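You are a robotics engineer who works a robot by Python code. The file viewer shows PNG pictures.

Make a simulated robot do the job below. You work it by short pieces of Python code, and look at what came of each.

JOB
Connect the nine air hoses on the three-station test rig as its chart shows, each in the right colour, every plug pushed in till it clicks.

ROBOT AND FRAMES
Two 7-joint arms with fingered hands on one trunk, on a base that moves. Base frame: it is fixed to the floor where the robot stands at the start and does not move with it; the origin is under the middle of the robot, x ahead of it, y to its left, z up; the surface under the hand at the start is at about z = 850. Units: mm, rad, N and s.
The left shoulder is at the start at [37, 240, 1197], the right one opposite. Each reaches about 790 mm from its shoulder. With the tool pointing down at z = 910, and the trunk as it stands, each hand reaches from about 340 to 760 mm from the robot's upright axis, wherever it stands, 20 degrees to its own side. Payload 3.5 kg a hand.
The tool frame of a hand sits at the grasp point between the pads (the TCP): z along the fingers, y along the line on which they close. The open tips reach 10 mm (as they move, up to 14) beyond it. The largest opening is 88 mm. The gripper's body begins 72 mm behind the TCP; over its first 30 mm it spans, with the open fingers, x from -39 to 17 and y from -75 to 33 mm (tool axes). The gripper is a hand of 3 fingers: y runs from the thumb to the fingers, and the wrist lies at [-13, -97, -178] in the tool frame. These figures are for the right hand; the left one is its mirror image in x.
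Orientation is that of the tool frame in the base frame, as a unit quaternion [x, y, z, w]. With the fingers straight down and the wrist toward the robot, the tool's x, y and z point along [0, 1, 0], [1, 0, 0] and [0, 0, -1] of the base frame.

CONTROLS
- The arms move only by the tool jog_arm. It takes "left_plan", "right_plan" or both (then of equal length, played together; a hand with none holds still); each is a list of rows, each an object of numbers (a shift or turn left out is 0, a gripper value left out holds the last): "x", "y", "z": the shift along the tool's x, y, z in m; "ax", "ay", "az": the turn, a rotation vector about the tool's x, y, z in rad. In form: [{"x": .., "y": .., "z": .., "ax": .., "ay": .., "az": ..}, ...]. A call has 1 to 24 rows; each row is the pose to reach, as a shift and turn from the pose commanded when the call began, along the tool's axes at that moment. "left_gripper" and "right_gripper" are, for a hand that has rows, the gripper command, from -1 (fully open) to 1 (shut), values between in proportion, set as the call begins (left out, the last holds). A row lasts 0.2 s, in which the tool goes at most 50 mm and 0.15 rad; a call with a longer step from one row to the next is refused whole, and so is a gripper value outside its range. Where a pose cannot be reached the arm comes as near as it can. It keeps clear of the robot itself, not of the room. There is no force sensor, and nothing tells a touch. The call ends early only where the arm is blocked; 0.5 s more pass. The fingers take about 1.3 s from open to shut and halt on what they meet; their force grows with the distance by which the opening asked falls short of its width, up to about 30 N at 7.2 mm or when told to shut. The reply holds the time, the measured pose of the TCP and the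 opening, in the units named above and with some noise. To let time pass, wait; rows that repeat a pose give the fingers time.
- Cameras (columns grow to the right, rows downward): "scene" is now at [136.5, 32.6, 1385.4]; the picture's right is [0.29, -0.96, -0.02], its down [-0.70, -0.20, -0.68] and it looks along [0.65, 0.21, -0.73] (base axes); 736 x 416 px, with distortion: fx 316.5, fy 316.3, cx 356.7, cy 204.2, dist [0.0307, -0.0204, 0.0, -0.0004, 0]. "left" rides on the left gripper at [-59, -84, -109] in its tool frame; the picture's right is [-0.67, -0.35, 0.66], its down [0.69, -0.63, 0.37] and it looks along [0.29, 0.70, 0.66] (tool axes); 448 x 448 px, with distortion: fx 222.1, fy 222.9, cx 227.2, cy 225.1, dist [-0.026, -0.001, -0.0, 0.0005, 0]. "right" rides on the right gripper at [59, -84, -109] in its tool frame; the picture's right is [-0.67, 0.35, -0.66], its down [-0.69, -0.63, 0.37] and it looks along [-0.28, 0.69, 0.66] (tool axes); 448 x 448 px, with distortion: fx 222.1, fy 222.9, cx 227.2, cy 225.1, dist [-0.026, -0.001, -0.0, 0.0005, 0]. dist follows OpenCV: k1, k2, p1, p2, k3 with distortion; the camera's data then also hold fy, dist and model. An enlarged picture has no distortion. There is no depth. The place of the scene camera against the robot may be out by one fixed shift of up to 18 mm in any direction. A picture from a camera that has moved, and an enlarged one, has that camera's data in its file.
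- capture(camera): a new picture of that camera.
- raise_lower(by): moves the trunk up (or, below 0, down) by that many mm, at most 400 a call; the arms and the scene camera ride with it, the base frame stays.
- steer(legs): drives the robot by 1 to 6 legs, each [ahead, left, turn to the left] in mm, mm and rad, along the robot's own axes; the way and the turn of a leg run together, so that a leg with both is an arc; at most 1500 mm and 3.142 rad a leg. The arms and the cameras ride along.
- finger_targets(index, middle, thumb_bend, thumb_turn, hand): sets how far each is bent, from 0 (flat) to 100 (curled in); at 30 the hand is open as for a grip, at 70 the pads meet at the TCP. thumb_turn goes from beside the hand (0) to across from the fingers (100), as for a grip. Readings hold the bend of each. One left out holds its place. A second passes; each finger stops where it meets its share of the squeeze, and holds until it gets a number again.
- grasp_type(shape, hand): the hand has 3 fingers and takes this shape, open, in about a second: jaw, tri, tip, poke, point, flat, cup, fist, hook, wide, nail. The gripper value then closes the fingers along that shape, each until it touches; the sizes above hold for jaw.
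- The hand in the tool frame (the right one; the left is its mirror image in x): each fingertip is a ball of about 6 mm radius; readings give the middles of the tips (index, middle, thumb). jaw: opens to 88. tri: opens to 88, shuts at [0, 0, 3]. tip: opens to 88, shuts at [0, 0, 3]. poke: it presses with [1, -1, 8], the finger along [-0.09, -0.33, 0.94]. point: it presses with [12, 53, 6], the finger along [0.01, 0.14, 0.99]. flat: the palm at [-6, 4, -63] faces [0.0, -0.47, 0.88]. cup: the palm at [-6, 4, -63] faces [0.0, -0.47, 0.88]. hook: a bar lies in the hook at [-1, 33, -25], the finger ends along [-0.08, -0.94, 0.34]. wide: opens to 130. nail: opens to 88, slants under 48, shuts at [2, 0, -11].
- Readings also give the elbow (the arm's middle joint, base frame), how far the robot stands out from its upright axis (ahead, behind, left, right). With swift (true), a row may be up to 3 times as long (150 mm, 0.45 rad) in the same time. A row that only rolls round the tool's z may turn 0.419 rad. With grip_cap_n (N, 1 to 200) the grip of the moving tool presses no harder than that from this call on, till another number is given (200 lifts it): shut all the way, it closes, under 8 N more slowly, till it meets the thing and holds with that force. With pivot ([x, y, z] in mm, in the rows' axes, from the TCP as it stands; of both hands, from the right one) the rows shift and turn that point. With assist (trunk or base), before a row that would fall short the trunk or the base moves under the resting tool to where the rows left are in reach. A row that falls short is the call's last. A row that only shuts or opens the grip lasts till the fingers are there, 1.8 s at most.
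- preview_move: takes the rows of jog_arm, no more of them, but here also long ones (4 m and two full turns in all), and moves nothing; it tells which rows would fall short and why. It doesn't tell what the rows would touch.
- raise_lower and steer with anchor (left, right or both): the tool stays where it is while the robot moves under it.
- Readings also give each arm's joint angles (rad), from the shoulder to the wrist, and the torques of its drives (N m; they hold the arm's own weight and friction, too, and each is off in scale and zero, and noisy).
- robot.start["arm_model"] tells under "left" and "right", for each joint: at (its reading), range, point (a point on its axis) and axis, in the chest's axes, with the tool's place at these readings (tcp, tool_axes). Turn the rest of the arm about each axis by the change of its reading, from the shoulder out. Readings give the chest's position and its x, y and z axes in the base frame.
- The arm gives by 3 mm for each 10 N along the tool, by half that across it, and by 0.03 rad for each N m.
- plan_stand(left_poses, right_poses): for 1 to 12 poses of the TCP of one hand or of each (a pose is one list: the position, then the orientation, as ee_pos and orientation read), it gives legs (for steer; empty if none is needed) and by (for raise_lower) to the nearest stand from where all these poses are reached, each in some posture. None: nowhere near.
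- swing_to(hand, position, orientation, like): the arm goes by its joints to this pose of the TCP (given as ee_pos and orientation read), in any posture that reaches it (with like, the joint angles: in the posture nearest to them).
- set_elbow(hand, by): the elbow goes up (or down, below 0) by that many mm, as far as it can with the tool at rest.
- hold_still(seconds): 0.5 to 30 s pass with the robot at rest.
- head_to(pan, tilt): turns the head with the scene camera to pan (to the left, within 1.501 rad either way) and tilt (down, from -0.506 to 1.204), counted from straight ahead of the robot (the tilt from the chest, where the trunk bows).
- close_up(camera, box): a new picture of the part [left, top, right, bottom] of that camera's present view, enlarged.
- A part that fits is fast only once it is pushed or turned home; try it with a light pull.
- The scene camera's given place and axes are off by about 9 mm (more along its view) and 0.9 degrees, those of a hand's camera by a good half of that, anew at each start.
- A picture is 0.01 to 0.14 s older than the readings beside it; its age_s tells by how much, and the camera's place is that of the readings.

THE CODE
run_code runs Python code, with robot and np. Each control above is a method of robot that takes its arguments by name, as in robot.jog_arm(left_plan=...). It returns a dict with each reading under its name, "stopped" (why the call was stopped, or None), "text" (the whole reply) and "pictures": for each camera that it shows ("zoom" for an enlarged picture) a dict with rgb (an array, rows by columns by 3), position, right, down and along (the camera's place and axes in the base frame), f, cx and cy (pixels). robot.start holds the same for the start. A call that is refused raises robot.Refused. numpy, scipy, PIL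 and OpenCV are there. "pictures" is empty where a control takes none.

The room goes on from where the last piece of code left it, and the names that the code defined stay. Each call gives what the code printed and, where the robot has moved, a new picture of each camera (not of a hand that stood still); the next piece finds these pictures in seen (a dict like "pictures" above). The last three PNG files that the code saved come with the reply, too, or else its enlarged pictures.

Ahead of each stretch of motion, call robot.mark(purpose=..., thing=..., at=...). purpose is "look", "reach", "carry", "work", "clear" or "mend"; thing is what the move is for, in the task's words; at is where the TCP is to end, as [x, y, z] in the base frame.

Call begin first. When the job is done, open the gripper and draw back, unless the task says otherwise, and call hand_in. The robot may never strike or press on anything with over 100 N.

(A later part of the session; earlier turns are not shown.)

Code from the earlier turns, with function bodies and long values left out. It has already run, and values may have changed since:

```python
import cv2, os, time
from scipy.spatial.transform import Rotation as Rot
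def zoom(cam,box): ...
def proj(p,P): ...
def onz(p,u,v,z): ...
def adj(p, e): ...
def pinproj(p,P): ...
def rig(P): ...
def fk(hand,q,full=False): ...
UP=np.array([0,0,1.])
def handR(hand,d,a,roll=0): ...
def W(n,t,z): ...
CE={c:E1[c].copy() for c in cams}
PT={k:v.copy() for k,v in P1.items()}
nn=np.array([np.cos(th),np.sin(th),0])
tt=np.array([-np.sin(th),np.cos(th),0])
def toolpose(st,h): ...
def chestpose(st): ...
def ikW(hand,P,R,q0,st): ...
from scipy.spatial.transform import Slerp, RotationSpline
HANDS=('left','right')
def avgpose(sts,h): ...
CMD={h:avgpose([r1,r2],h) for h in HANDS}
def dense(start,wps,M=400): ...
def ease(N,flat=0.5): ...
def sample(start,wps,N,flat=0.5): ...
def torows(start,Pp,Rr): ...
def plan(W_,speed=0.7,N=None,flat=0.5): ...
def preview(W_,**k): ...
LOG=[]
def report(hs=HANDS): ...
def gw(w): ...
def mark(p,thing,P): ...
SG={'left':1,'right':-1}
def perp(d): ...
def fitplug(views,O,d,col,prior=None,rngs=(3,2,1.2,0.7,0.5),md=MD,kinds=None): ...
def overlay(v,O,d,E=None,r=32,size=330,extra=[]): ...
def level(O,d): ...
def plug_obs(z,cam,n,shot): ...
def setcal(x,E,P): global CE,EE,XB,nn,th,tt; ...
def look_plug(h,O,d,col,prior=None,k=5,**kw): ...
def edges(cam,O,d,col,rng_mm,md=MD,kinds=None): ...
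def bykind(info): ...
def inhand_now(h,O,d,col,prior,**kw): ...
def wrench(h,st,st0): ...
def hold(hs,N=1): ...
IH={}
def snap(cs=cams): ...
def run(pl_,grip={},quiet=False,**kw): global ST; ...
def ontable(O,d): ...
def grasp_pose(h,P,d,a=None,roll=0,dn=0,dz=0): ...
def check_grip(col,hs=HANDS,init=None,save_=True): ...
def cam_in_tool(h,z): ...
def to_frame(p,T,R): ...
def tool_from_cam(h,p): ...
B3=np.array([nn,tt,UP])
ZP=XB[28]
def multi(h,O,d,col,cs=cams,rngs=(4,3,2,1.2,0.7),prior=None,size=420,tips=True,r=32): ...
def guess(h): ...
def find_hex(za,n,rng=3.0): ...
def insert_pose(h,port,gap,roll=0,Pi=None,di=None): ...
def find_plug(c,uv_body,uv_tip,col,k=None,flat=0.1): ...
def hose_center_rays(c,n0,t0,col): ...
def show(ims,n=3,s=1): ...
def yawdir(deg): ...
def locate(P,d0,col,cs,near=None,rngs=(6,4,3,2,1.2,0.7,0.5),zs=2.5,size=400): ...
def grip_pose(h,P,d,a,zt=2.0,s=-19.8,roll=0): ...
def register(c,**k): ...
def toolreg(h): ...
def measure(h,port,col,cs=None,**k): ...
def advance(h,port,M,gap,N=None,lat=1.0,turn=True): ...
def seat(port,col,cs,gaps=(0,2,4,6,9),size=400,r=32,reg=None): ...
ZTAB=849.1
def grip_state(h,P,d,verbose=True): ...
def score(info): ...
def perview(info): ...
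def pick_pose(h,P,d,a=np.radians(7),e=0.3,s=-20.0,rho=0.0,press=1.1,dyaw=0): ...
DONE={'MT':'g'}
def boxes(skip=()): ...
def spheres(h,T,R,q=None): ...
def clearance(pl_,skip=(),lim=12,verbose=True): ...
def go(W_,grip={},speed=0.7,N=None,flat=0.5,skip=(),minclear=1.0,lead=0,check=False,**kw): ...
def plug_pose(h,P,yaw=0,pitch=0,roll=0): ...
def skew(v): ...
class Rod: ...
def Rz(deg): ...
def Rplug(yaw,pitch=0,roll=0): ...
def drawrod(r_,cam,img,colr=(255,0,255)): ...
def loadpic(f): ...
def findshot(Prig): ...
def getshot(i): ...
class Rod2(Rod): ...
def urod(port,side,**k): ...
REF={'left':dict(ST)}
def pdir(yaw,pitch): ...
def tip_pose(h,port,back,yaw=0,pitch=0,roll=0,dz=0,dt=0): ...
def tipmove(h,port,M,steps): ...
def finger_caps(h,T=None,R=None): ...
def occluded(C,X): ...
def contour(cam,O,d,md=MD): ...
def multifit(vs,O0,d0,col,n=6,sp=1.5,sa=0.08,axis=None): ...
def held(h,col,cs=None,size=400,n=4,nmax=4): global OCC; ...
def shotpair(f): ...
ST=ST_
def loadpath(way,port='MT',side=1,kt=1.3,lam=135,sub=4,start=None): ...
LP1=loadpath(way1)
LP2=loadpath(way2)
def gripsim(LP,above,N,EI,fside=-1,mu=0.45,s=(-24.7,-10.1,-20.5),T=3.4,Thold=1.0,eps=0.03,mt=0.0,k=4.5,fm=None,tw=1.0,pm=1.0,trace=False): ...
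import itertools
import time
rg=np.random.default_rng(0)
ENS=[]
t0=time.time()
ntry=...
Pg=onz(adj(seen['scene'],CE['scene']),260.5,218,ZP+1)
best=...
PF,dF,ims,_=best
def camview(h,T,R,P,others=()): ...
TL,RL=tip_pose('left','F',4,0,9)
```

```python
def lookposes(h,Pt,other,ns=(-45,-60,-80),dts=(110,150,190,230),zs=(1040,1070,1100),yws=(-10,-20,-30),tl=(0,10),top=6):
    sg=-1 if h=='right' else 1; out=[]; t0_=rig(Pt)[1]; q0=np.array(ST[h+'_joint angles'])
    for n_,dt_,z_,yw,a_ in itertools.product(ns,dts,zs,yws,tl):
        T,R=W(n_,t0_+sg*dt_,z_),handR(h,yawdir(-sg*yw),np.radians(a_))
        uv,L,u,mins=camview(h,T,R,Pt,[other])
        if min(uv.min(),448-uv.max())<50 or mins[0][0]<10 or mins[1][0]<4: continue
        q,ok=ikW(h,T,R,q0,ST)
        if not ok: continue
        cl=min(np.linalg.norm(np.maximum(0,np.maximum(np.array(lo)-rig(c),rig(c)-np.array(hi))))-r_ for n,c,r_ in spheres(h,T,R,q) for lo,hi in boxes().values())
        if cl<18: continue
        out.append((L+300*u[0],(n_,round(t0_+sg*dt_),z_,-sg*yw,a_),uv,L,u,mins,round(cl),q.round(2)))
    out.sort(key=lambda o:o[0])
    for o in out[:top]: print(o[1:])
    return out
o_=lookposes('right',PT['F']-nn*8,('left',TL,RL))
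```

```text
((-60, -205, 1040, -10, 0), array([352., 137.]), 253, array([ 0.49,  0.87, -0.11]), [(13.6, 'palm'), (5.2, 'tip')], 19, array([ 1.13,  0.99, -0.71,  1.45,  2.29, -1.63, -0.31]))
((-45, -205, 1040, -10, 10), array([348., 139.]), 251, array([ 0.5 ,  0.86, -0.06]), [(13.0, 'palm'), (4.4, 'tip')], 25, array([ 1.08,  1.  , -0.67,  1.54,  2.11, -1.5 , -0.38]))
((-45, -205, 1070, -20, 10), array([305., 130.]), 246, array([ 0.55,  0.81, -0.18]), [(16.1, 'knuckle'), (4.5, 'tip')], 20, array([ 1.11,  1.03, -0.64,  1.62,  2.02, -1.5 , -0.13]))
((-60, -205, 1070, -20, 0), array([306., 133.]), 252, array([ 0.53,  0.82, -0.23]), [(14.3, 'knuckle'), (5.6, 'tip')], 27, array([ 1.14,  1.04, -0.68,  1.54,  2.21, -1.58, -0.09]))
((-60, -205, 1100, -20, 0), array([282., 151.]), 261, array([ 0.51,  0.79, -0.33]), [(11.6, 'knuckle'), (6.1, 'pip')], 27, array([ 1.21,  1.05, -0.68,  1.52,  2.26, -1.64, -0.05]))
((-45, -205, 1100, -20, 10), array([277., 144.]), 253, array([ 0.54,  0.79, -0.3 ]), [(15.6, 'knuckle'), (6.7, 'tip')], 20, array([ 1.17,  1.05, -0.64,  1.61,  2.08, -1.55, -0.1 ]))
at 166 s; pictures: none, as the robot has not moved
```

```python
for i,L in enumerate(LOG):
    for h in HANDS:
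        T,R=toolpose(L,h); tp=T+np.array(L[h+'_fingertips'])@R.T; hs=tp[:,2]-ZTAB
        if hs.min()<13:
            print(i,h,L[h+'_shape'],'w',L[h+'_width'],'at',rig(T).round(0),'h',hs.round(1),'tilt %.1f'%np.degrees(np.arcsin(R[2,0]*SG[h]*(1 if h=='left' else 1))),'roll(thumb down+) %.1f'%np.degrees(np.arcsin(R[2,1])),L[h+'_fingertips'])
print(SG)
```

```text
2 left jaw w 25.2 at [-44. 246. 864.] h [11.9 17.3 10.9] tilt 22.7 roll(thumb down+) 4.6 [[-4.3, 18.5, 2.8], [9.3, 16.7, 2.4], [-0.6, -18.1, 2.2]]
2 right jaw w 25.8 at [ -37. -314.  862.] h [ 8.6 14.4 10.5] tilt 23.0 roll(thumb down+) 0.3 [[4.8, 17.9, 3.0], [-8.7, 18.0, 2.4], [0.4, -18.9, 2.6]]
3 left jaw w 25.6 at [-48. 247. 861.] h [ 8.6 12.8  8.7] tilt 22.6 roll(thumb down+) 3.9 [[-4.3, 18.5, 2.8], [9.1, 24.3, 4.3], [0.2, -17.3, 1.9]]
3 right jaw w 25.7 at [ -35. -313.  862.] h [ 8.7 14.3 10.3] tilt 23.0 roll(thumb down+) 0.3 [[5.4, 15.8, 2.5], [-8.7, 18.0, 2.4], [0.4, -18.9, 2.6]]
4 left jaw w 6.6 at [-44. 245. 863.] h [ 8.3 14.  11.4] tilt 22.8 roll(thumb down+) 3.3 [[-5.5, 11.5, 4.1], [9.1, 10.6, 4.0], [0.5, -8.7, 1.9]]
4 right jaw w 8.6 at [ -32. -313.  863.] h [ 8.  15.  12.2] tilt 23.0 roll(thumb down+) 0.6 [[5.4, 10.0, 4.5], [-9.4, 8.9, 3.2], [-0.3, -13.3, 2.2]]
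6 left jaw w 5.3 at [-68. 233. 865.] h [11.2 18.5 13.1] tilt 23.0 roll(thumb down+) 3.1 [[-5.0, 11.0, 3.7], [9.1, 9.4, 1.7], [-0.3, -8.8, 2.5]]
6 right jaw w 28.2 at [ -77. -320.  862.] h [ 8.  11.9  9.8] tilt 15.1 roll(thumb down+) 0.3 [[3.9, 20.4, 3.6], [-8.2, 20.1, 2.9], [0.7, -21.2, 2.4]]
7 left jaw w 26.1 at [-67. 234. 861.] h [ 7.  11.2 10.4] tilt 14.8 roll(thumb down+) 0.2 [[-5.1, 20.3, 4.2], [10.2, 18.6, 3.9], [-0.3, -20.1, 1.8]]
7 right jaw w 28.2 at [ -78. -325.  862.] h [ 7.7 11.8  9.9] tilt 15.1 roll(thumb down+) 0.1 [[5.1, 19.7, 3.5], [-8.2, 20.1, 2.9], [0.7, -21.2, 2.4]]
8 left jaw w 8.6 at [-66. 236. 861.] h [ 6.7 10.7  9.7] tilt 14.7 roll(thumb down+) 0.3 [[-4.7, 10.5, 4.1], [8.7, 9.2, 3.5], [-0.5, -12.5, 2.0]]
8 right jaw w 10.2 at [ -75. -326.  863.] h [ 9.1 12.2 12. ] tilt 15.0 roll(thumb down+) 0.2 [[5.0, 9.6, 3.2], [-8.7, 9.0, 3.7], [0.0, -14.0, 1.5]]
13 right nail w 27.8 at [ -74. -334.  848.] h [ 9.1 37.7 11. ] tilt 14.7 roll(thumb down+) 0.0 [[0.9, 20.0, -10.9], [-7.0, -2.9, -38.4], [0.8, -19.5, -12.8]]
14 right nail w 9.2 at [ -74. -335.  848.] h [ 8.3 42.7 10.7] tilt 14.7 roll(thumb down+) 0.0 [[2.8, 8.3, -10.6], [-6.7, -3.8, -43.6], [3.0, -12.2, -13.1]]
17 right nail w 0.0 at [ -59. -142.  850.] h [10.6 50.8 11.3] tilt 17.9 roll(thumb down+) 0.1 [[3.8, 1.3, -11.2], [-7.3, -0.9, -49.9], [1.8, -6.7, -11.3]]
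18 right nail w 0.0 at [ -55. -140.  850.] h [10.7 51.1 11.4] tilt 15.2 roll(thumb down+) 0.2 [[3.8, 1.3, -11.2], [-7.0, -2.1, -50.1], [1.9, -5.8, -11.4]]
19 right nail w 41.1 at [ -55. -140.  850.] h [11.3 41.  11.8] tilt 15.2 roll(thumb down+) 0.2 [[1.1, 24.6, -10.7], [-7.2, -2.9, -39.3], [2.5, -27.7, -11.8]]
21 right jaw w 29.9 at [ -40. -188.  862.] h [10.4 11.1 11.6] tilt 5.9 roll(thumb down+) 0.2 [[5.4, 19.7, 2.4], [-8.9, 20.3, 3.2], [-0.5, -20.5, 1.7]]
22 right jaw w 10.4 at [ -40. -188.  862.] h [ 9.5 11.1 10.7] tilt 6.0 roll(thumb down+) 0.2 [[5.3, 8.7, 2.9], [-9.3, 10.0, 2.8], [1.1, -11.1, 2.1]]
33 left jaw w 28.3 at [-92. 125. 862.] h [10.6 13.6  9.6] tilt 11.6 roll(thumb down+) 4.1 [[-5.3, 20.5, 2.9], [9.6, 20.1, 2.8], [-0.1, -20.7, 2.0]]
34 left jaw w 28.4 at [-92. 124. 860.] h [ 7.8 10.9  8.8] tilt 11.7 roll(thumb down+) 1.3 [[-5.3, 20.5, 2.9], [9.6, 20.1, 2.8], [-0.1, -20.7, 2.0]]
35 left jaw w 15.9 at [-92. 123. 861.] h [ 7.8 10.   9.3] tilt 11.7 roll(thumb down+) 1.7 [[-4.9, 17.2, 3.8], [8.4, 12.5, 4.2], [0.0, -15.2, 2.3]]
39 left jaw w 26.6 at [-34.  87. 862.] h [ 9.1 11.  10.1] tilt 7.4 roll(thumb down+) 0.0 [[-5.3, 20.3, 3.2], [10.0, 19.7, 3.2], [0.5, -19.6, 2.9]]
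40 left jaw w 15.7 at [-32.  90. 861.] h [ 9.7 10.4  9.4] tilt 7.5 roll(thumb down+) -0.1 [[-5.4, 11.4, 1.3], [9.2, 13.6, 2.5], [1.0, -11.9, 2.5]]
41 left jaw w 15.7 at [-32.  90. 861.] h [ 9.8 10.5  9.5] tilt 7.5 roll(thumb down+) -0.1 [[-5.4, 11.4, 1.3], [9.2, 13.6, 2.5], [1.0, -11.9, 2.5]]
45 left jaw w 26.2 at [-80. 149. 861.] h [ 6.  11.1  9.5] tilt 9.7 roll(thumb down+) 0.1 [[-4.6, 18.7, 4.8], [9.2, 19.1, 2.0], [-0.4, -20.3, 1.9]]
46 left jaw w 26.4 at [-82. 148. 862.] h [ 6.9 12.  10.4] tilt 9.8 roll(thumb down+) 0.1 [[-4.6, 18.7, 4.8], [9.2, 19.1, 2.0], [-0.4, -20.3, 1.9]]
47 left jaw w 10.6 at [-82. 148. 861.] h [ 8.  10.9 10. ] tilt 9.7 roll(thumb down+) 0.2 [[-4.8, 10.3, 3.3], [8.8, 10.4, 2.7], [0.2, -11.1, 2.0]]
50 left jaw w 26.1 at [-70. 200. 860.] h [7.1 9.3 8.6] tilt 10.8 roll(thumb down+) 0.1 [[-5.1, 18.7, 2.9], [9.9, 19.5, 3.5], [0.1, -20.5, 2.3]]
51 left jaw w 7.4 at [-69. 199. 862.] h [ 7.5 11.3  9.3] tilt 10.7 roll(thumb down+) 0.2 [[-5.4, 7.7, 4.3], [9.9, 9.2, 3.3], [-0.3, -12.8, 3.4]]
{'left': 1, 'right': -1}
at 166 s; pictures: none, as the robot has not moved
```

```python
h='left'
G=pick_pose(h,PF,dF,a=np.radians(6.5),e=0.2,s=-20.5,press=0.9); print(rig(G[0]))
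Ab=(G[0]+UP*22-nn*2,G[1])
Rm=Slerp([0,1],Rot.from_matrix([CMD[h][1],G[1]]))([0.3,0.75]).as_matrix()
RLK=(W(-55,-210,1070),handR('right',yawdir(-20),np.radians(7)))
mark('mend','green hose plug for port F',Ab[0])
go({h:[(W(-75,10,1085),Rm[0]),(W(-72,165,950),Rm[1]),Ab],'right':[(W(-90,-216,1010),CMD['right'][1]),RLK]},grip={h:gw(27)},speed=0.7)
PF,dF,ims,info=locate(PF,dF,'g',['left','scene'])
grip_state(h,PF,dF)
show(ims,2)
```

```text
[-53.98 199.33 859.69]
left at [-55.  200.1 882.6] off [1.  0.8 0.9] [ 0.  -0.1 -0.1] w 26.6 q [ 0.76  0.72 -0.47  1.39  1.86 -1.54 -0.58] elbow [-342.  401. 1036.]
right at [ -55.8 -210.1 1069.4] off [-0.8 -0.1 -0.6] [-0.2  0.1 -0.4] w 26.9 q [ 1.08  1.05 -0.61  1.63  2.07 -1.55 -0.1 ] elbow [-328. -449. 1156.]
plug at [-55.01 198.77 857.63] yaw 8.7 pitch -2.5 inl 156 / 179
   in tool [-2.9  0.9 25.1] [ 0.99 -0.    0.13] | s [-26.  -11.8 -20.8] side [ 17.5  18.6 -20.5] above [21.8 23.8 22.8] e=22.7 heights [30.6 31.9 31.3]
at 170 s; pictures: scene, right, left, v049.png
```

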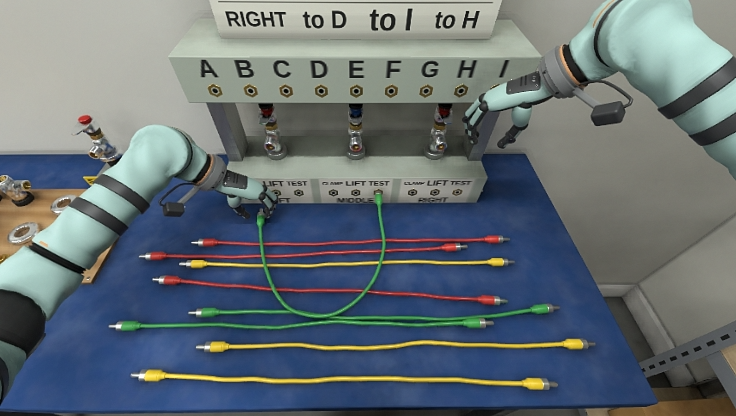

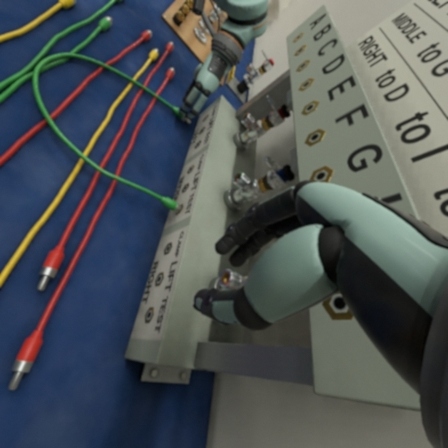

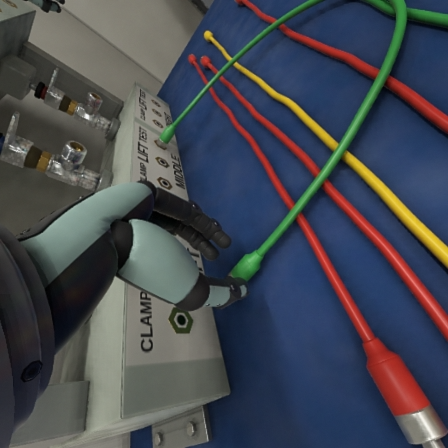

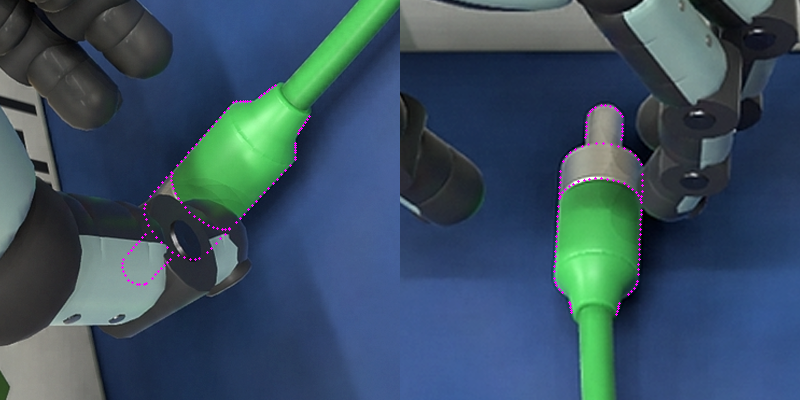

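```python
h='left'
G=pick_pose(h,PF,dF,a=np.radians(6.5),e=0.0,s=-20.5,press=0.9); off=toolreg(h)[0]-CMD[h][0]; print(rig(G[0]),B3@off)
G=(G[0]-(off-UP*off[2]),G[1])
mark('reach','green hose plug for port F',G[0])
go({h:[G]},N=3,flat=0.5)
run(hold([h],2),grip={h:1},grip_cap_n=15)
IH[h]=((PF-toolpose(ST,h)[0])@CMD[h][1],dF@CMD[h][1])
O,d,ims=held(h,'g',['left','scene'],n=4)
print(ST['left_fingertips'])
show(ims,len(ims))
```

```text
[-55.05 198.59 859.7 ] [1.52 0.44 1.19]
left at [-54.1 198.1 860.8] off [ 2.5 -0.1  1.1] [ 0.1 -0.3 -0.1] w 26.6 q [ 0.74  0.68 -0.48  1.33  1.83 -1.52 -0.63] elbow [-344.  390. 1028.]
left at [-54.  198.2 860.9] off [2.5 0.  1.2] [ 0.2 -0.5 -0. ] w 9.3 q [ 0.74  0.68 -0.48  1.33  1.83 -1.52 -0.63] elbow [-344.  390. 1028.]
   fit 89.3 of 112; next other pose [(33.5, array([-1.8, -2. ,  7.4]))]
left holds at [-54.65 199.38 857.76] yaw 10.3 pitch -3.2 inl {'left': 40, 'scene': 53} w 9.3
   in tool [-0.2 -1.8  2.9] [ 0.99 -0.03  0.13] | s [-25.7 -11.8 -20.9] side [ 11.5  11.9 -10.4] above [-0.8  1.   0.9] e=0.4 heights [8.1 9.2 9.6]
[[-4.8, 9.9, 3.1], [9.2, 9.9, 3.1], [-0.4, -12.1, 2.0]]
at 173 s; pictures: scene, left, v050.png
```

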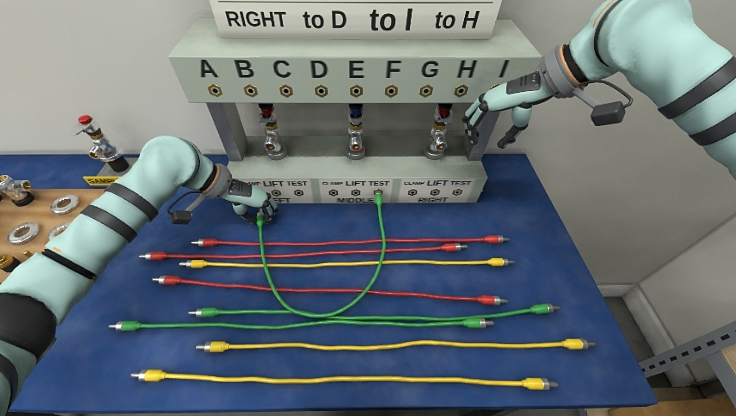

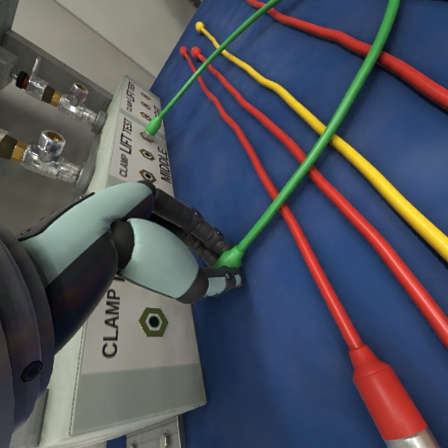

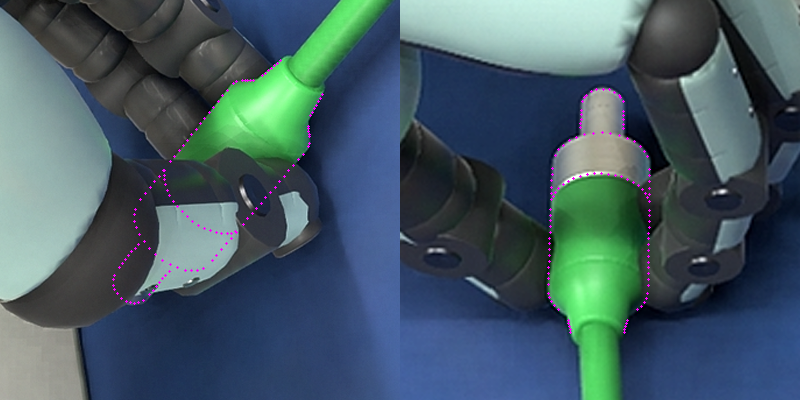

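```python
h='left'
wp=[plug_pose(h,W(-66,188,892),7,4),plug_pose(h,W(-76,122,1005),2,17),plug_pose(h,W(-68,10,1090),-1,21),tip_pose(h,'F',8,0,14,dz=0)]
mark('carry','green hose plug to port F',wp[-1][0])
go({h:wp},speed=0.8)
M=measure(h,'F','g',['left','scene','right'],n=8)
print(ST['left_fingertips'],len(LOG))
show(M['ims'],len(M['ims']))
```

```text
left at [ -45.4  -56.6 1115.3] off [-2.   0.2  0.2] [ 0.2 -0.3 -0.2] w 9.3 q [ 1.38  0.4  -0.65  1.43  1.71 -1.63 -0.13] elbow [-242.  255. 1154.]
   fit 102.8 of 169; next other pose [(54.1, array([ 1.2, -1. , -4.3]))]
left holds at [ -44.68  -55.28 1112.39] yaw -0.1 pitch 16.3 inl {'left': 40, 'scene': 53, 'right': 23} w 9.3
   in tool [ 0.1 -1.7  3. ] [ 0.99 -0.03  0.1 ] | s [-23.7 -12.1 -21.1] side [ 12.   11.8 -10.4] above [-0.3  0.8  1. ] e=0.5 heights [262.2 266.6 264.2]
   F tip [-10.6   -0.35   1.46] collar [-24.71  -0.32  -2.66] | tcp off [-2.55 -0.2   0.1 ]
[[-2.5, 10.4, 3.1], [9.2, 9.9, 3.1], [-0.4, -12.1, 2.0]] 59
at 176 s; pictures: scene, left, v051.png
```

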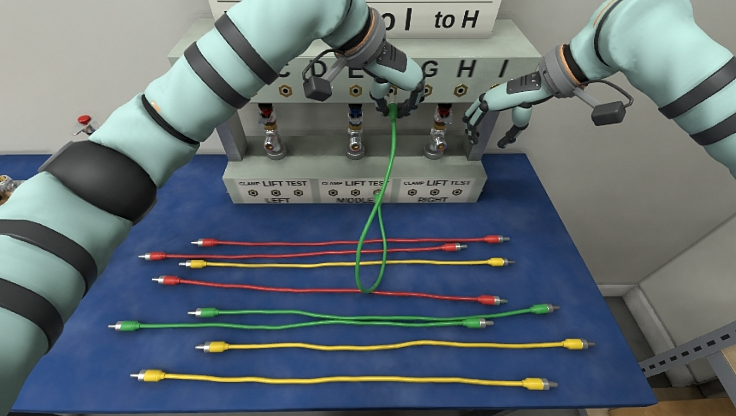

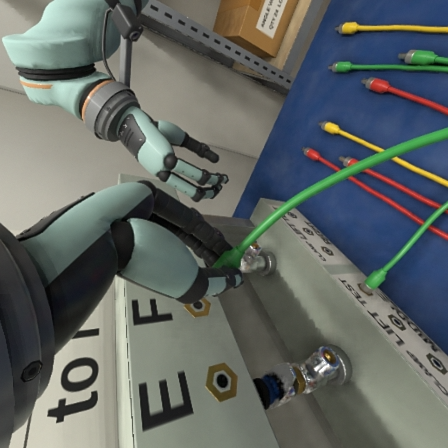

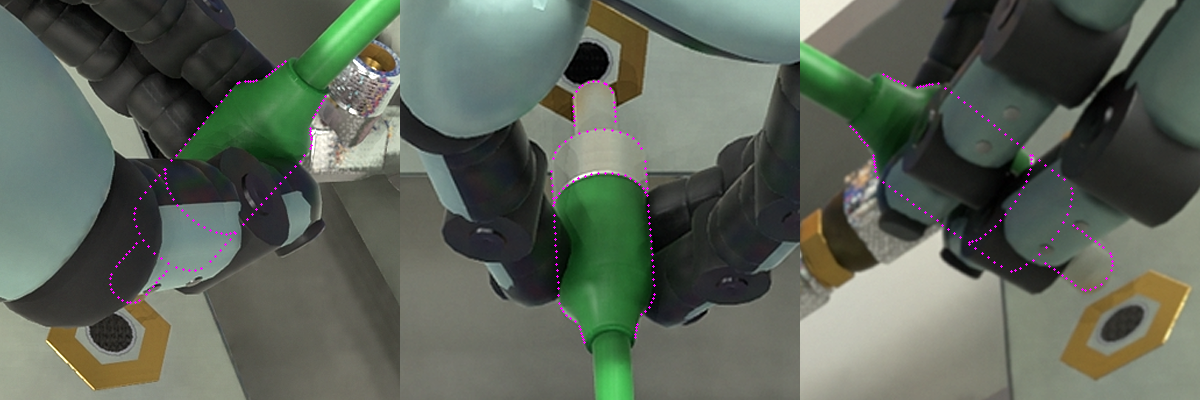

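```python
h='left'
mark('work','green hose plug into port F',tipmove(h,'F',M,[(9,0,1)])[0][0])
REF['left']=dict(ST)
go({h:tipmove(h,'F',M,[(-3,0,10),(4,0,7)])},N=4,flat=0.5)
M=measure(h,'F','g',['left','scene','right'],n=4)
print(wrench(h,ST,REF[h]))
show(M['ims'],len(M['ims']))
```

```text
left at [ -32.   -55.4 1119.8] off [-2.5  1.   0.4] [-0.  -0.3 -0.4] w 7.6 q [ 1.47  0.35 -0.63  1.18  1.89 -1.7  -0.18] elbow [-231.  237. 1178.]
   fit 81.0 of 136; next other pose [(38.0, array([ 1.3, -3.3, -5.7]))]
left holds at [ -32.21  -54.65 1116.65] yaw -0.5 pitch 7.3 inl {'left': 37, 'scene': 35, 'right': 19} w 7.6
   in tool [-1.2 -1.9  3.4] [ 1.   -0.02  0.09] | s [-24.8 -10.8 -20.5] side [10.6 12.  -9.9] above [-0.2  1.3  0.5] e=0.4 heights [266.9 270.1 268.1]
   F tip [3.   0.04 0.27] collar [-11.58   0.16  -1.59] | tcp off [-2.33 -0.1   0.86]
(array([-3.11,  1.03, -0.63]), array([-0.2 ,  0.03, -0.02]))
at 178 s; pictures: scene, left, v052.png
```

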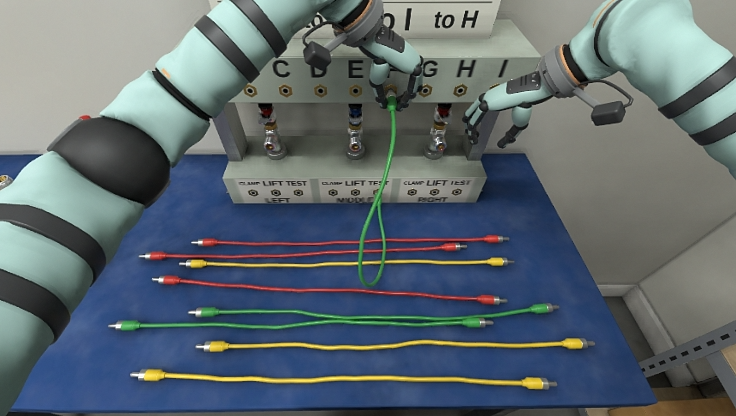

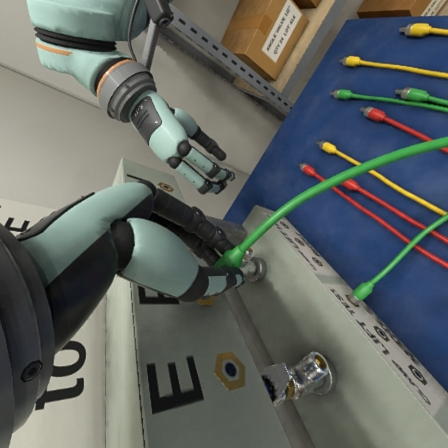

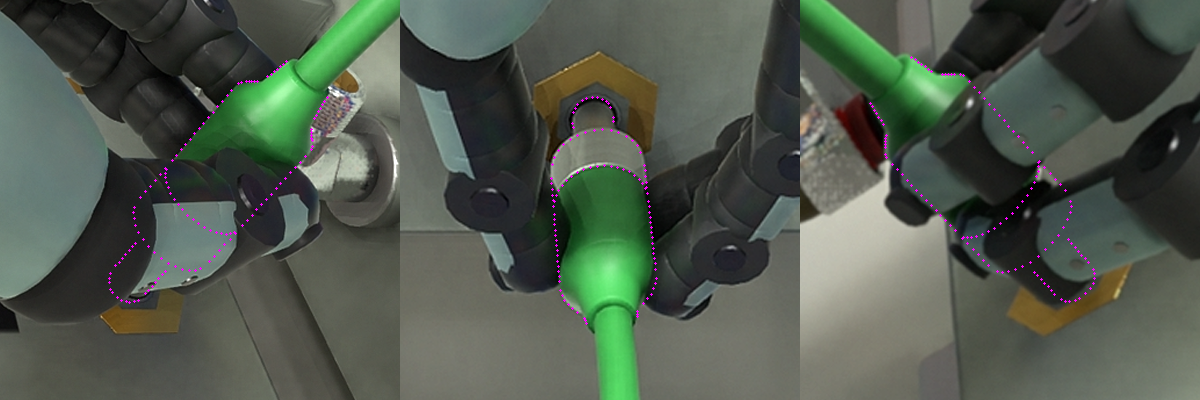

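```python
h='left'
go({h:tipmove(h,'F',M,[(7,0,2),(14,0,0)])},N=4,flat=0.5)
M=measure(h,'F','g',['left','scene','right'],n=4)
print(wrench(h,ST,REF[h]),ST['left_fingertips'])
show(M['ims'],len(M['ims']))
```

```text
clearance: [(3.9, ('left', 'tip', 'beam'), 4), (4.6, ('left', 'pip', 'beam'), 4), (6.8, ('left', 'thumbbase', 'beam'), 4), (9.8, ('left', 'palm', 'beam'), 4), (11.6, ('left', 'thumbip', 'beam'), 4)]
left at [ -22.1  -57.7 1124.1] off [-3.7 -0.9  0.6] [ 0.1 -0.1 -0.3] w 7.6 q [ 1.56  0.29 -0.62  0.92  2.01 -1.78 -0.22] elbow [-235.  210. 1201.]
   fit 87.6 of 109; next other pose [(48.5, array([-0.3, -4.8, -5.4]))]
left holds at [ -26.68  -56.53 1121.  ] yaw 2.9 pitch 0.5 inl {'left': 33, 'scene': 29, 'right': 32} w 7.6
   in tool [-3.1 -1.7  3.5] [ 0.99 -0.07  0.08] | s [-23.9  -9.5 -19.4] side [ 11.6  11.  -10.1] above [-0.9  1.3  0.2] e=0.0 heights [271.  273.3 272.1]
   F tip [8.78 0.24 0.42] collar [-5.91 -0.49  0.3 ] | tcp off [-5.6  -1.49  1.28]
(array([-10.92,   2.7 ,  -0.64]), array([-0.16,  0.23, -0.1 ])) [[-5.4, 10.1, 4.2], [9.0, 8.5, 3.2], [-2.5, -11.9, 3.4]]
at 179 s; pictures: scene, left, v053.png
```

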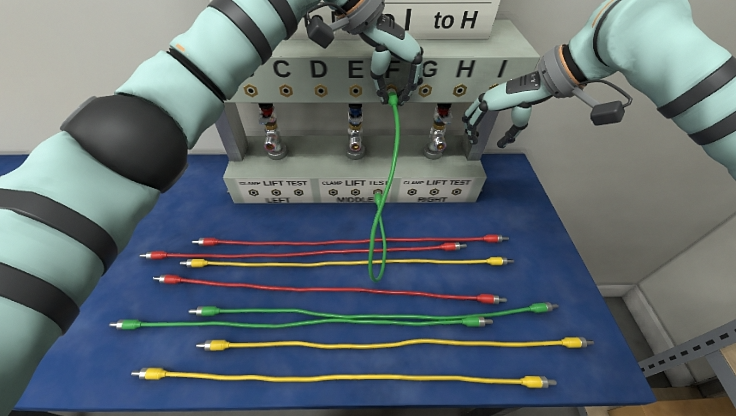

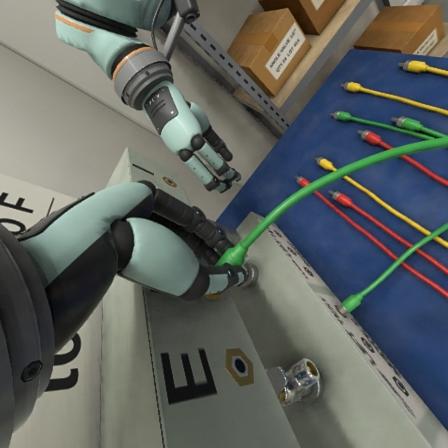

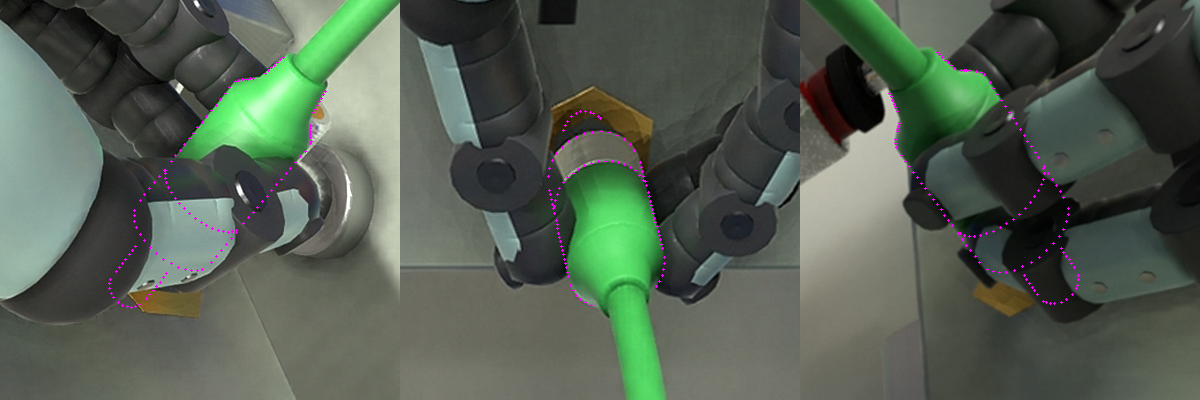

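```python
h='left'
T0,R0=CMD[h]
go({h:[(T0+tt*2.3+nn*2,R0),(T0+tt*2.6+nn*7,R0)]},N=3,flat=0.5,minclear=-6,grip={h:1},grip_cap_n=23)
M=measure(h,'F','g',['left','scene','right'],n=4)
print(wrench(h,ST,REF[h]),ST['left_fingertips'])
show(M['ims'],len(M['ims']))
```

```text
clearance: [(-3.1, ('left', 'tip', 'beam'), 3), (-2.4, ('left', 'pip', 'beam'), 3), (0.4, ('left', 'thumbbase', 'beam'), 3), (4.6, ('left', 'thumbip', 'beam'), 3), (6.8, ('left', 'palm', 'beam'), 3), (10.3, ('left', 'knuckle', 'beam'), 3)]
left at [ -15.4  -56.8 1125.2] off [-4.1 -2.6  1.7] [ 0.1 -0.1 -0.2] w 6.3 q [ 1.57  0.28 -0.61  0.85  2.01 -1.78 -0.26] elbow [-231.  204. 1205.]
   fit 102.8 of 135; next other pose [(60.3, array([-0.3,  4.3,  4.6]))]
left holds at [ -20.42  -54.46 1121.08] yaw -1.1 pitch -0.1 inl {'left': 39, 'scene': 40, 'right': 36} w 6.3
   in tool [-5.8 -1.9  3.3] [ 1.   -0.01  0.09] | s [-25.6  -6.6 -17.5] side [ 10.9  12.2 -10. ] above [-1.3  1.5  0.2] e=-0.0 heights [270.7 273.4 272.2]
   F tip [15.07 -0.11  0.12] collar [0.37 0.16 0.16] | tcp off [-3.68 -2.25  1.36]
(array([-4.99, -1.56,  0.08]), array([ 0.1 ,  0.69, -0.28])) [[-10.6, 9.1, 4.1], [8.6, 10.3, 3.1], [-2.5, -11.9, 3.4]]
at 180 s; pictures: scene, left, v054.png
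```

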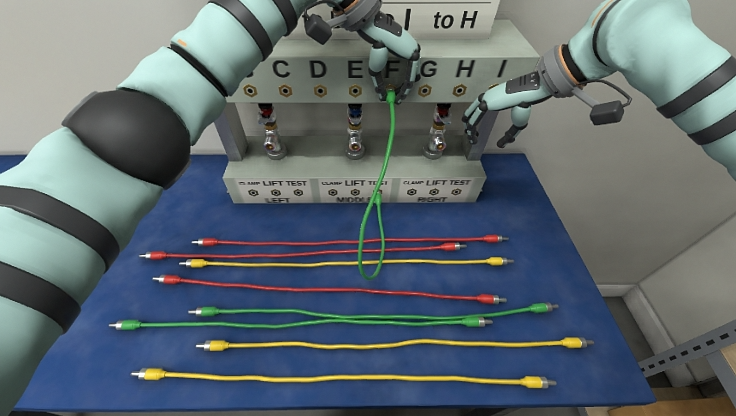

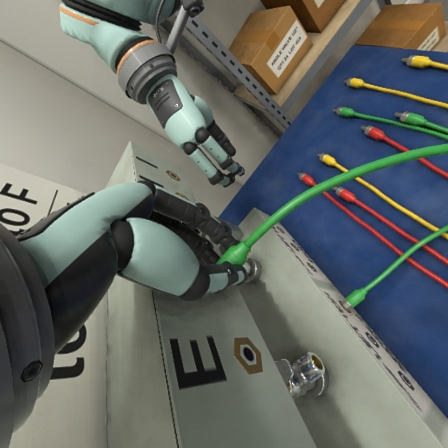

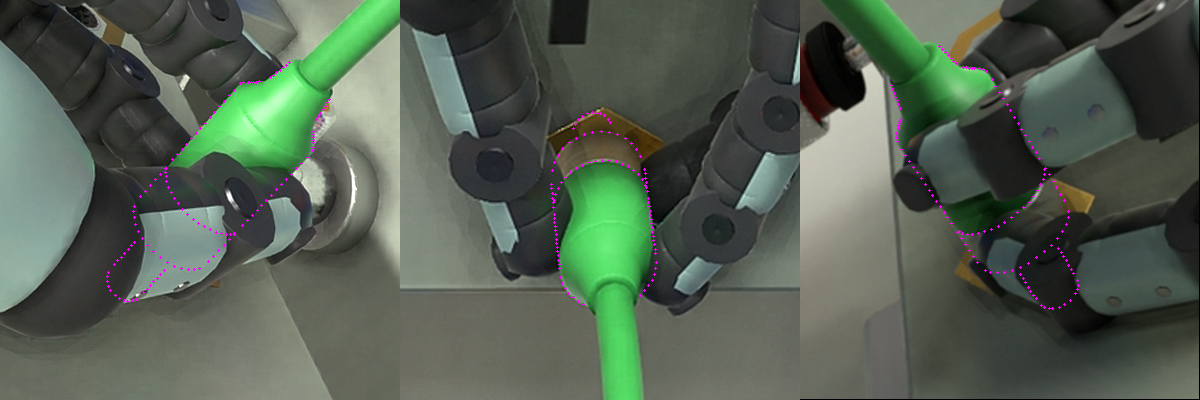

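```python
h='left'
T0,R0=CMD[h]
go({h:[(T0-tt*2.4-nn*10,R0)]},N=2,flat=0.5,minclear=-6)
M=measure(h,'F','g',['left','scene','right'],n=4)
print(wrench(h,ST,REF[h]),ST['left_fingertips'])
show(M['ims'],len(M['ims']))
```

```text
clearance: [(1.9, ('left', 'tip', 'beam'), 1), (2.6, ('left', 'pip', 'beam'), 1), (5.0, ('left', 'thumbbase', 'beam'), 1), (8.8, ('left', 'palm', 'beam'), 1), (9.6, ('left', 'thumbip', 'beam'), 1)]
left at [ -22.   -55.6 1123.5] off [-0.6  1.  -0. ] [ 0.2 -0.4  0. ] w 6.1 q [ 1.55  0.3  -0.62  0.95  2.   -1.78 -0.2 ] elbow [-232.  214. 1198.]
   fit 67.8 of 98; next other pose [(60.6, array([-0.2,  0.8,  1.1]))]
left holds at [ -19.8   -55.59 1120.21] yaw -0.0 pitch -1.2 inl {'left': 36, 'scene': 31, 'right': 7} w 6.1
   in tool [ 2.2 -1.8  2.9] [ 0.99 -0.02  0.11] | s [-31.3 -13.  -21. ] side [11.  12.7 -9.7] above [-2.7  1.   1.2] e=-0.1 heights [268.6 272.  272.3]
   F tip [15.7  -0.6  -1.39] collar [ 1.   -0.59 -1.09] | tcp off [-0.97 -0.77 -0.6 ]
(array([4.42, 2.45, 0.12]), array([ 0.06,  0.64, -0.29])) [[-8.3, 9.4, 4.4], [10.3, 10.7, 2.8], [2.0, -11.5, 1.7]]
at 181 s; pictures: scene, left, v055.png
```

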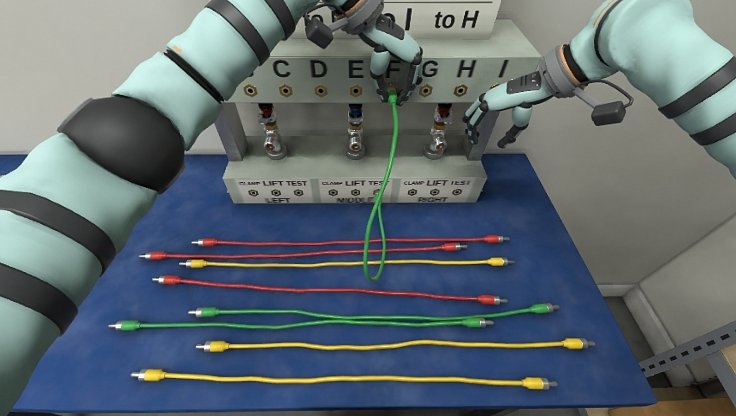

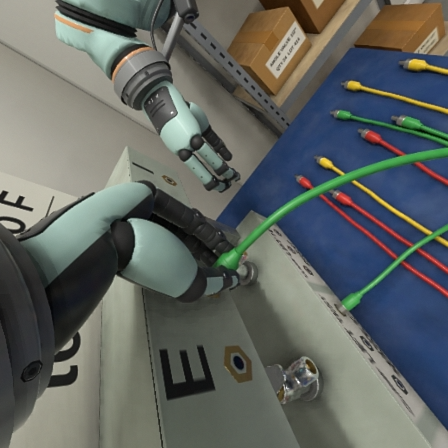

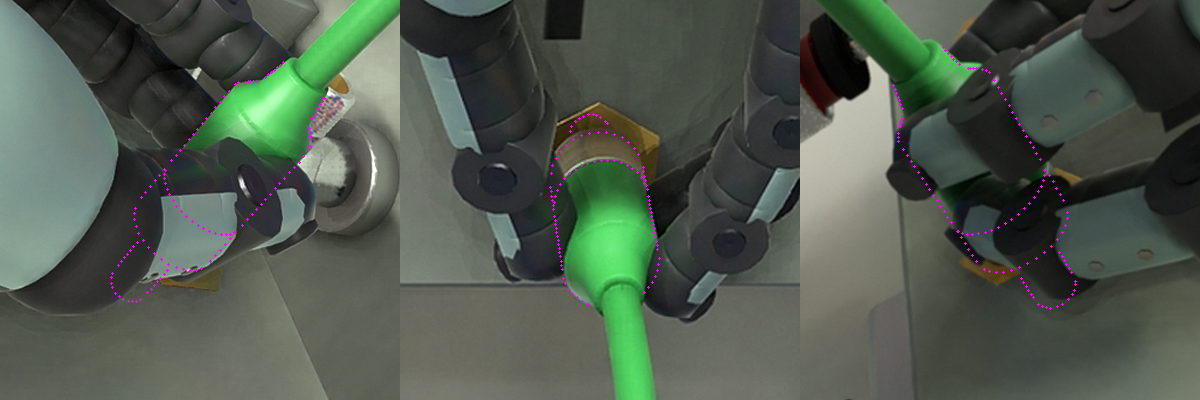

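```python
DONE['F']='g'
print({k:v for k,v in ST.items() if not k.startswith(('left','right')) and k not in('pictures','text')})
print([ (j['range']) for j in robot.start['arm_model']['left']['joints']] if 'joints' in robot.start['arm_model']['left'] else robot.start['arm_model']['left'])
```

```text
{'stopped': None, 'clock': 181.1, 'trunk travel left (down, up)': [-274.0, 180.0], 'robot x, y, heading': [92.8, 2.8, 0.442], 'stands out': [621.0, 249.0, 302.0, 524.0], 'chest position': [94.6, 0.9, 1199.1], 'chest axes': [[0.8989, 0.4285, -0.0913], [-0.4303, 0.9027, 0.0001], [0.0825, 0.0391, 0.9958]], 'head pan, tilt': [-0.002, 0.759]}
{'at': [0.06074, 1.97833, 1.10392, 1.84708, 2.84681, -2.33333, 1.53292], 'range': [[-1.15192, 2.96706], [-0.40143, 2.56563], [-2.56563, 2.56563], [0.03491, 2.51327], [-2.86234, 2.86234], [-2.86234, 2.86234], [-3.00197, 3.00197]], 'point': [[38.3, 171.5, 1.3], [39.5, 238.9, 1.4], [38.8, 321.8, 37.3], [48.7, 504.8, 145.4], [86.5, 472.6, 227.5], [160.6, 356.1, 364.4], [197.4, 356.2, 323.6]], 'axis': [[0.0005, -0.955, -0.2967], [0.9981, -0.0179, 0.0593], [0.0071, -0.9177, -0.3973], [0.919, 0.1626, -0.3592], [-0.3812, 0.5991, -0.7041], [-0.9775, -0.0323, -0.2087], [-0.6701, -0.0011, 0.7422]], 'slides': [False, False, False, False, False, False, False], 'tcp': [272.8, 343.7, 195.8], 'tool_axes': [[0.0002, 1.0, 0.0016], [0.9961, -0.0003, 0.0885], [0.0885, 0.0016, -0.9961]]}
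at 181 s; pictures: none, as the robot has not moved
```

```python
def gpose(h,Pr,yaw,pitch=0,roll=0,a=6.5):
    """hand pose in rig axes for a plug at Pr"""
    R=handR(h,pdir(yaw,pitch),np.radians(a),-SG[h]*np.radians(roll)); return np.array(Pr,float)-B3@R@np.array([0,-1.8,3.0]),B3@R
def feas(h,pose,stand):
    n0,t0,dz=stand[:3]; yw=stand[3] if len(stand)>3 else 0
    C=Rot.from_euler('ZY',[np.radians(yw),0.091]).as_matrix()
    P,R=C.T@(pose[0]-np.array([n0,t0,1199+dz])),C.T@pose[1]
    w=P+R@np.array([13*SG[h],-97,-178]); dist=np.linalg.norm(w-np.array([39.5,239*SG[h],1.4]))
    return dist
print(rig(np.array(ST['chest position'])))
c_,C_=chestpose(ST); T,R=toolpose(ST,'left'); print(np.linalg.norm(C_.T@(T+R@[13,-97,-178]-c_)-[39.5,239,1.4]),ST['left_joint angles'])
for q4 in (0.035,0.4,0.7,2.2,2.35,2.5):
    q=np.array(ST['left_joint angles']); q[3]=q4; T,R=fk('left',q); print(q4,np.linalg.norm(T+R@[13,-97,-178]-[39.5,239,1.4]).round(0),end='; ')
print()
PLAN=[('y1','left','ML','B'),('r2','left','MC','G'),('r1','right','RC','D'),('g2','left','LT','A'),('y2','left','LL','E'),('r3','left','LC','C'),('y3','right','RL','I'),('g3','right','RT','H')]
oth={'left':'right','right':'left'}
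KP={}
for nm,h,lo,up in PLAN:
    e1,e2=('L','R') if h=='left' else ('R','L'); h2=oth[h]
    KP[nm]=[(h,gpose(h,rig(PT[nm+e1]),90*SG[h])),(h,gpose(h,rig(PT[lo])+[-16,0,0],0,0,15)),(h2,gpose(h2,rig(PT[nm+e2]),90*SG[h2])),(h2,gpose(h2,rig(PT[up])+[-16,0,0],0))]
    print(nm)
    for stand in ((-598,0,0),(-560,0,0),(-560,0,60),(-560,60*SG[h],0),(-560,120*SG[h],0),(-560,60*SG[h],80),(-560,120*SG[h],80),(-598,120*SG[h],80),(-560,-60*SG[h],80)):
        print('   ',stand,[int(feas(hh,p,stand)) for hh,p in KP[nm]])
```

```text
[-592.22    0.14 1199.1 ]
572.813483319612 [1.548, 0.3, -0.62, 0.949, 2.0, -1.782, -0.204]
0.035 607.0; 0.4 608.0; 0.7 594.0; 2.2 342.0; 2.35 303.0; 2.5 263.0; 
y1
    (-598, 0, 0) [351, 567, 348, 626]
    (-560, 0, 0) [318, 532, 315, 594]
    (-560, 0, 60) [352, 553, 349, 586]
    (-560, 60, 0) [315, 546, 324, 565]
    (-560, 120, 0) [323, 566, 343, 541]
    (-560, 60, 80) [362, 575, 370, 556]
    (-560, 120, 80) [369, 594, 387, 532]
    (-598, 120, 80) [398, 626, 414, 567]
    (-560, -60, 80) [377, 553, 364, 619]
r2
    (-598, 0, 0) [390, 561, 373, 546]
    (-560, 0, 0) [358, 525, 339, 509]
    (-560, 0, 60) [388, 546, 371, 500]
    (-560, 60, 0) [341, 534, 333, 508]
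    (-560, 120, 0) [333, 550, 337, 515]
    (-560, 60, 80) [384, 563, 378, 498]
    (-560, 120, 80) [378, 578, 382, 505]
    (-598, 120, 80) [408, 611, 412, 542]
    (-560, -60, 80) [423, 552, 398, 506]
r1
    (-598, 0, 0) [394, 559, 393, 552]
    (-560, 0, 0) [359, 522, 359, 515]
    (-560, 0, 60) [390, 544, 389, 506]
    (-560, -60, 0) [361, 523, 371, 508]
    (-560, -120, 0) [371, 531, 392, 508]
    (-560, -60, 80) [402, 553, 412, 498]
    (-560, -120, 80) [412, 561, 430, 498]
    (-598, -120, 80) [442, 595, 459, 536]
    (-560, 60, 80) [409, 558, 399, 519]
g2
    (-598, 0, 0) [269, 559, 278, 655]
    (-560, 0, 0) [239, 522, 249, 624]
    (-560, 0, 60) [283, 544, 291, 617]
    (-560, 60, 0) [246, 523, 271, 591]
    (-560, 120, 0) [267, 531, 303, 563]
    (-560, 60, 80) [304, 553, 324, 583]
    (-560, 120, 80) [321, 561, 352, 554]
    (-598, 120, 80) [344, 595, 373, 588]
    (-560, -60, 80) [304, 558, 299, 653]
y2
    (-598, 0, 0) [229, 563, 245, 563]
    (-560, 0, 0) [203, 527, 222, 527]
    (-560, 0, 60) [253, 548, 269, 519]
    (-560, 60, 0) [220, 522, 254, 514]
    (-560, 120, 0) [251, 524, 294, 508]
    (-560, 60, 80) [284, 552, 310, 504]
    (-560, 120, 80) [308, 554, 344, 498]
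    (-598, 120, 80) [325, 589, 360, 536]
    (-560, -60, 80) [271, 567, 271, 537]
r3
    (-598, 0, 0) [330, 571, 284, 601]
    (-560, 0, 0) [299, 535, 254, 567]
    (-560, 0, 60) [335, 556, 295, 559]
    (-560, 60, 0) [287, 525, 256, 543]
    (-560, 120, 0) [289, 522, 271, 525]
    (-560, 60, 80) [338, 555, 312, 534]
    (-560, 120, 80) [339, 552, 325, 515]
    (-598, 120, 80) [367, 586, 349, 552]
    (-560, -60, 80) [367, 580, 320, 588]
y3
    (-598, 0, 0) [191, 563, 208, 655]
    (-560, 0, 0) [173, 527, 188, 624]
    (-560, 0, 60) [230, 548, 241, 617]
    (-560, -60, 0) [179, 522, 213, 591]
    (-560, -120, 0) [204, 524, 250, 563]
    (-560, -60, 80) [253, 552, 278, 583]
    (-560, -120, 80) [271, 554, 307, 554]
    (-598, -120, 80) [283, 589, 320, 588]
    (-560, 60, 80) [258, 567, 253, 653]
g3
    (-598, 0, 0) [258, 571, 280, 626]
    (-560, 0, 0) [231, 535, 255, 594]
    (-560, 0, 60) [276, 556, 296, 586]
    (-560, -60, 0) [252, 525, 288, 565]
    (-560, -120, 0) [285, 522, 329, 541]
    (-560, -60, 80) [309, 555, 339, 556]
    (-560, -120, 80) [336, 552, 375, 532]
    (-598, -120, 80) [356, 586, 392, 567]
    (-560, 60, 80) [286, 580, 293, 619]
at 181 s; pictures: none, as the robot has not moved
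```

```python
def topview(cams_=('scene',),nr=(-400,0),tr=(460,-440),s=1.5,z=None,k=3):
    z=ZTAB+4 if z is None else z
    ns=np.linspace(nr[1],nr[0],int((nr[1]-nr[0])*s)); ts=np.linspace(tr[0],tr[1],int((tr[0]-tr[1])*s))
    Ng,Tg=np.meshgrid(ns,ts,indexing='ij'); X=W(0,0,0)+Ng[...,None]*nn+Tg[...,None]*tt+UP*z
    out=np.zeros(Ng.shape+(3,),np.uint8); c=cams_[0]; e=register(c,nmax=6,verbose=False); full=adj(seen[c],e)
    uv=proj(full,X.reshape(-1,3)).reshape(Ng.shape+(2,)); H,Wd=seen[c]['rgb'].shape[:2]
    for i in range(k):
        for j in range(k):
            box=[round(j*Wd/k),round(i*H/k),round((j+1)*Wd/k),round((i+1)*H/k)]
            m=(uv[...,0]>=box[0]-1)&(uv[...,0]<box[2])&(uv[...,1]>=box[1]-1)&(uv[...,1]<box[3])
            if m.sum()<50: continue
            box=[max(0,box[0]-8),max(0,box[1]-5),min(Wd,box[2]+8),min(H,box[3]+5)]
            v=adj(zoom(c,box),e); u2=pinproj(v,X.reshape(-1,3)).reshape(Ng.shape+(2,)).astype(np.float32)
            im=cv2.remap(v['rgb'],u2[...,0],u2[...,1],cv2.INTER_LINEAR); out[m]=im[m]
    out=np.clip(out*1.25,0,255).astype(np.uint8); px=lambda n_,t_:(int(round((tr[0]-t_)*s)),int(round((nr[1]-n_)*s)))
    for n_ in range(int(np.ceil(nr[0]/100))*100,nr[1]+1,100):
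        cv2.putText(out,str(n_),(2,px(n_,0)[1]+4),0,0.4,(255,255,255),1)
        for t_ in range(int(np.ceil(tr[1]/100))*100,tr[0],100): cv2.drawMarker(out,px(n_,t_),(255,255,255),cv2.MARKER_CROSS,7,1)
    for t_ in range(int(np.ceil(tr[1]/100))*100,tr[0],100): cv2.putText(out,str(t_),(px(0,t_)[0]-12,out.shape[0]-4),0,0.4,(255,255,255),1)
    return out
snap(); show([topview()],1)
```

```text
at 181 s; pictures: v056.png
```

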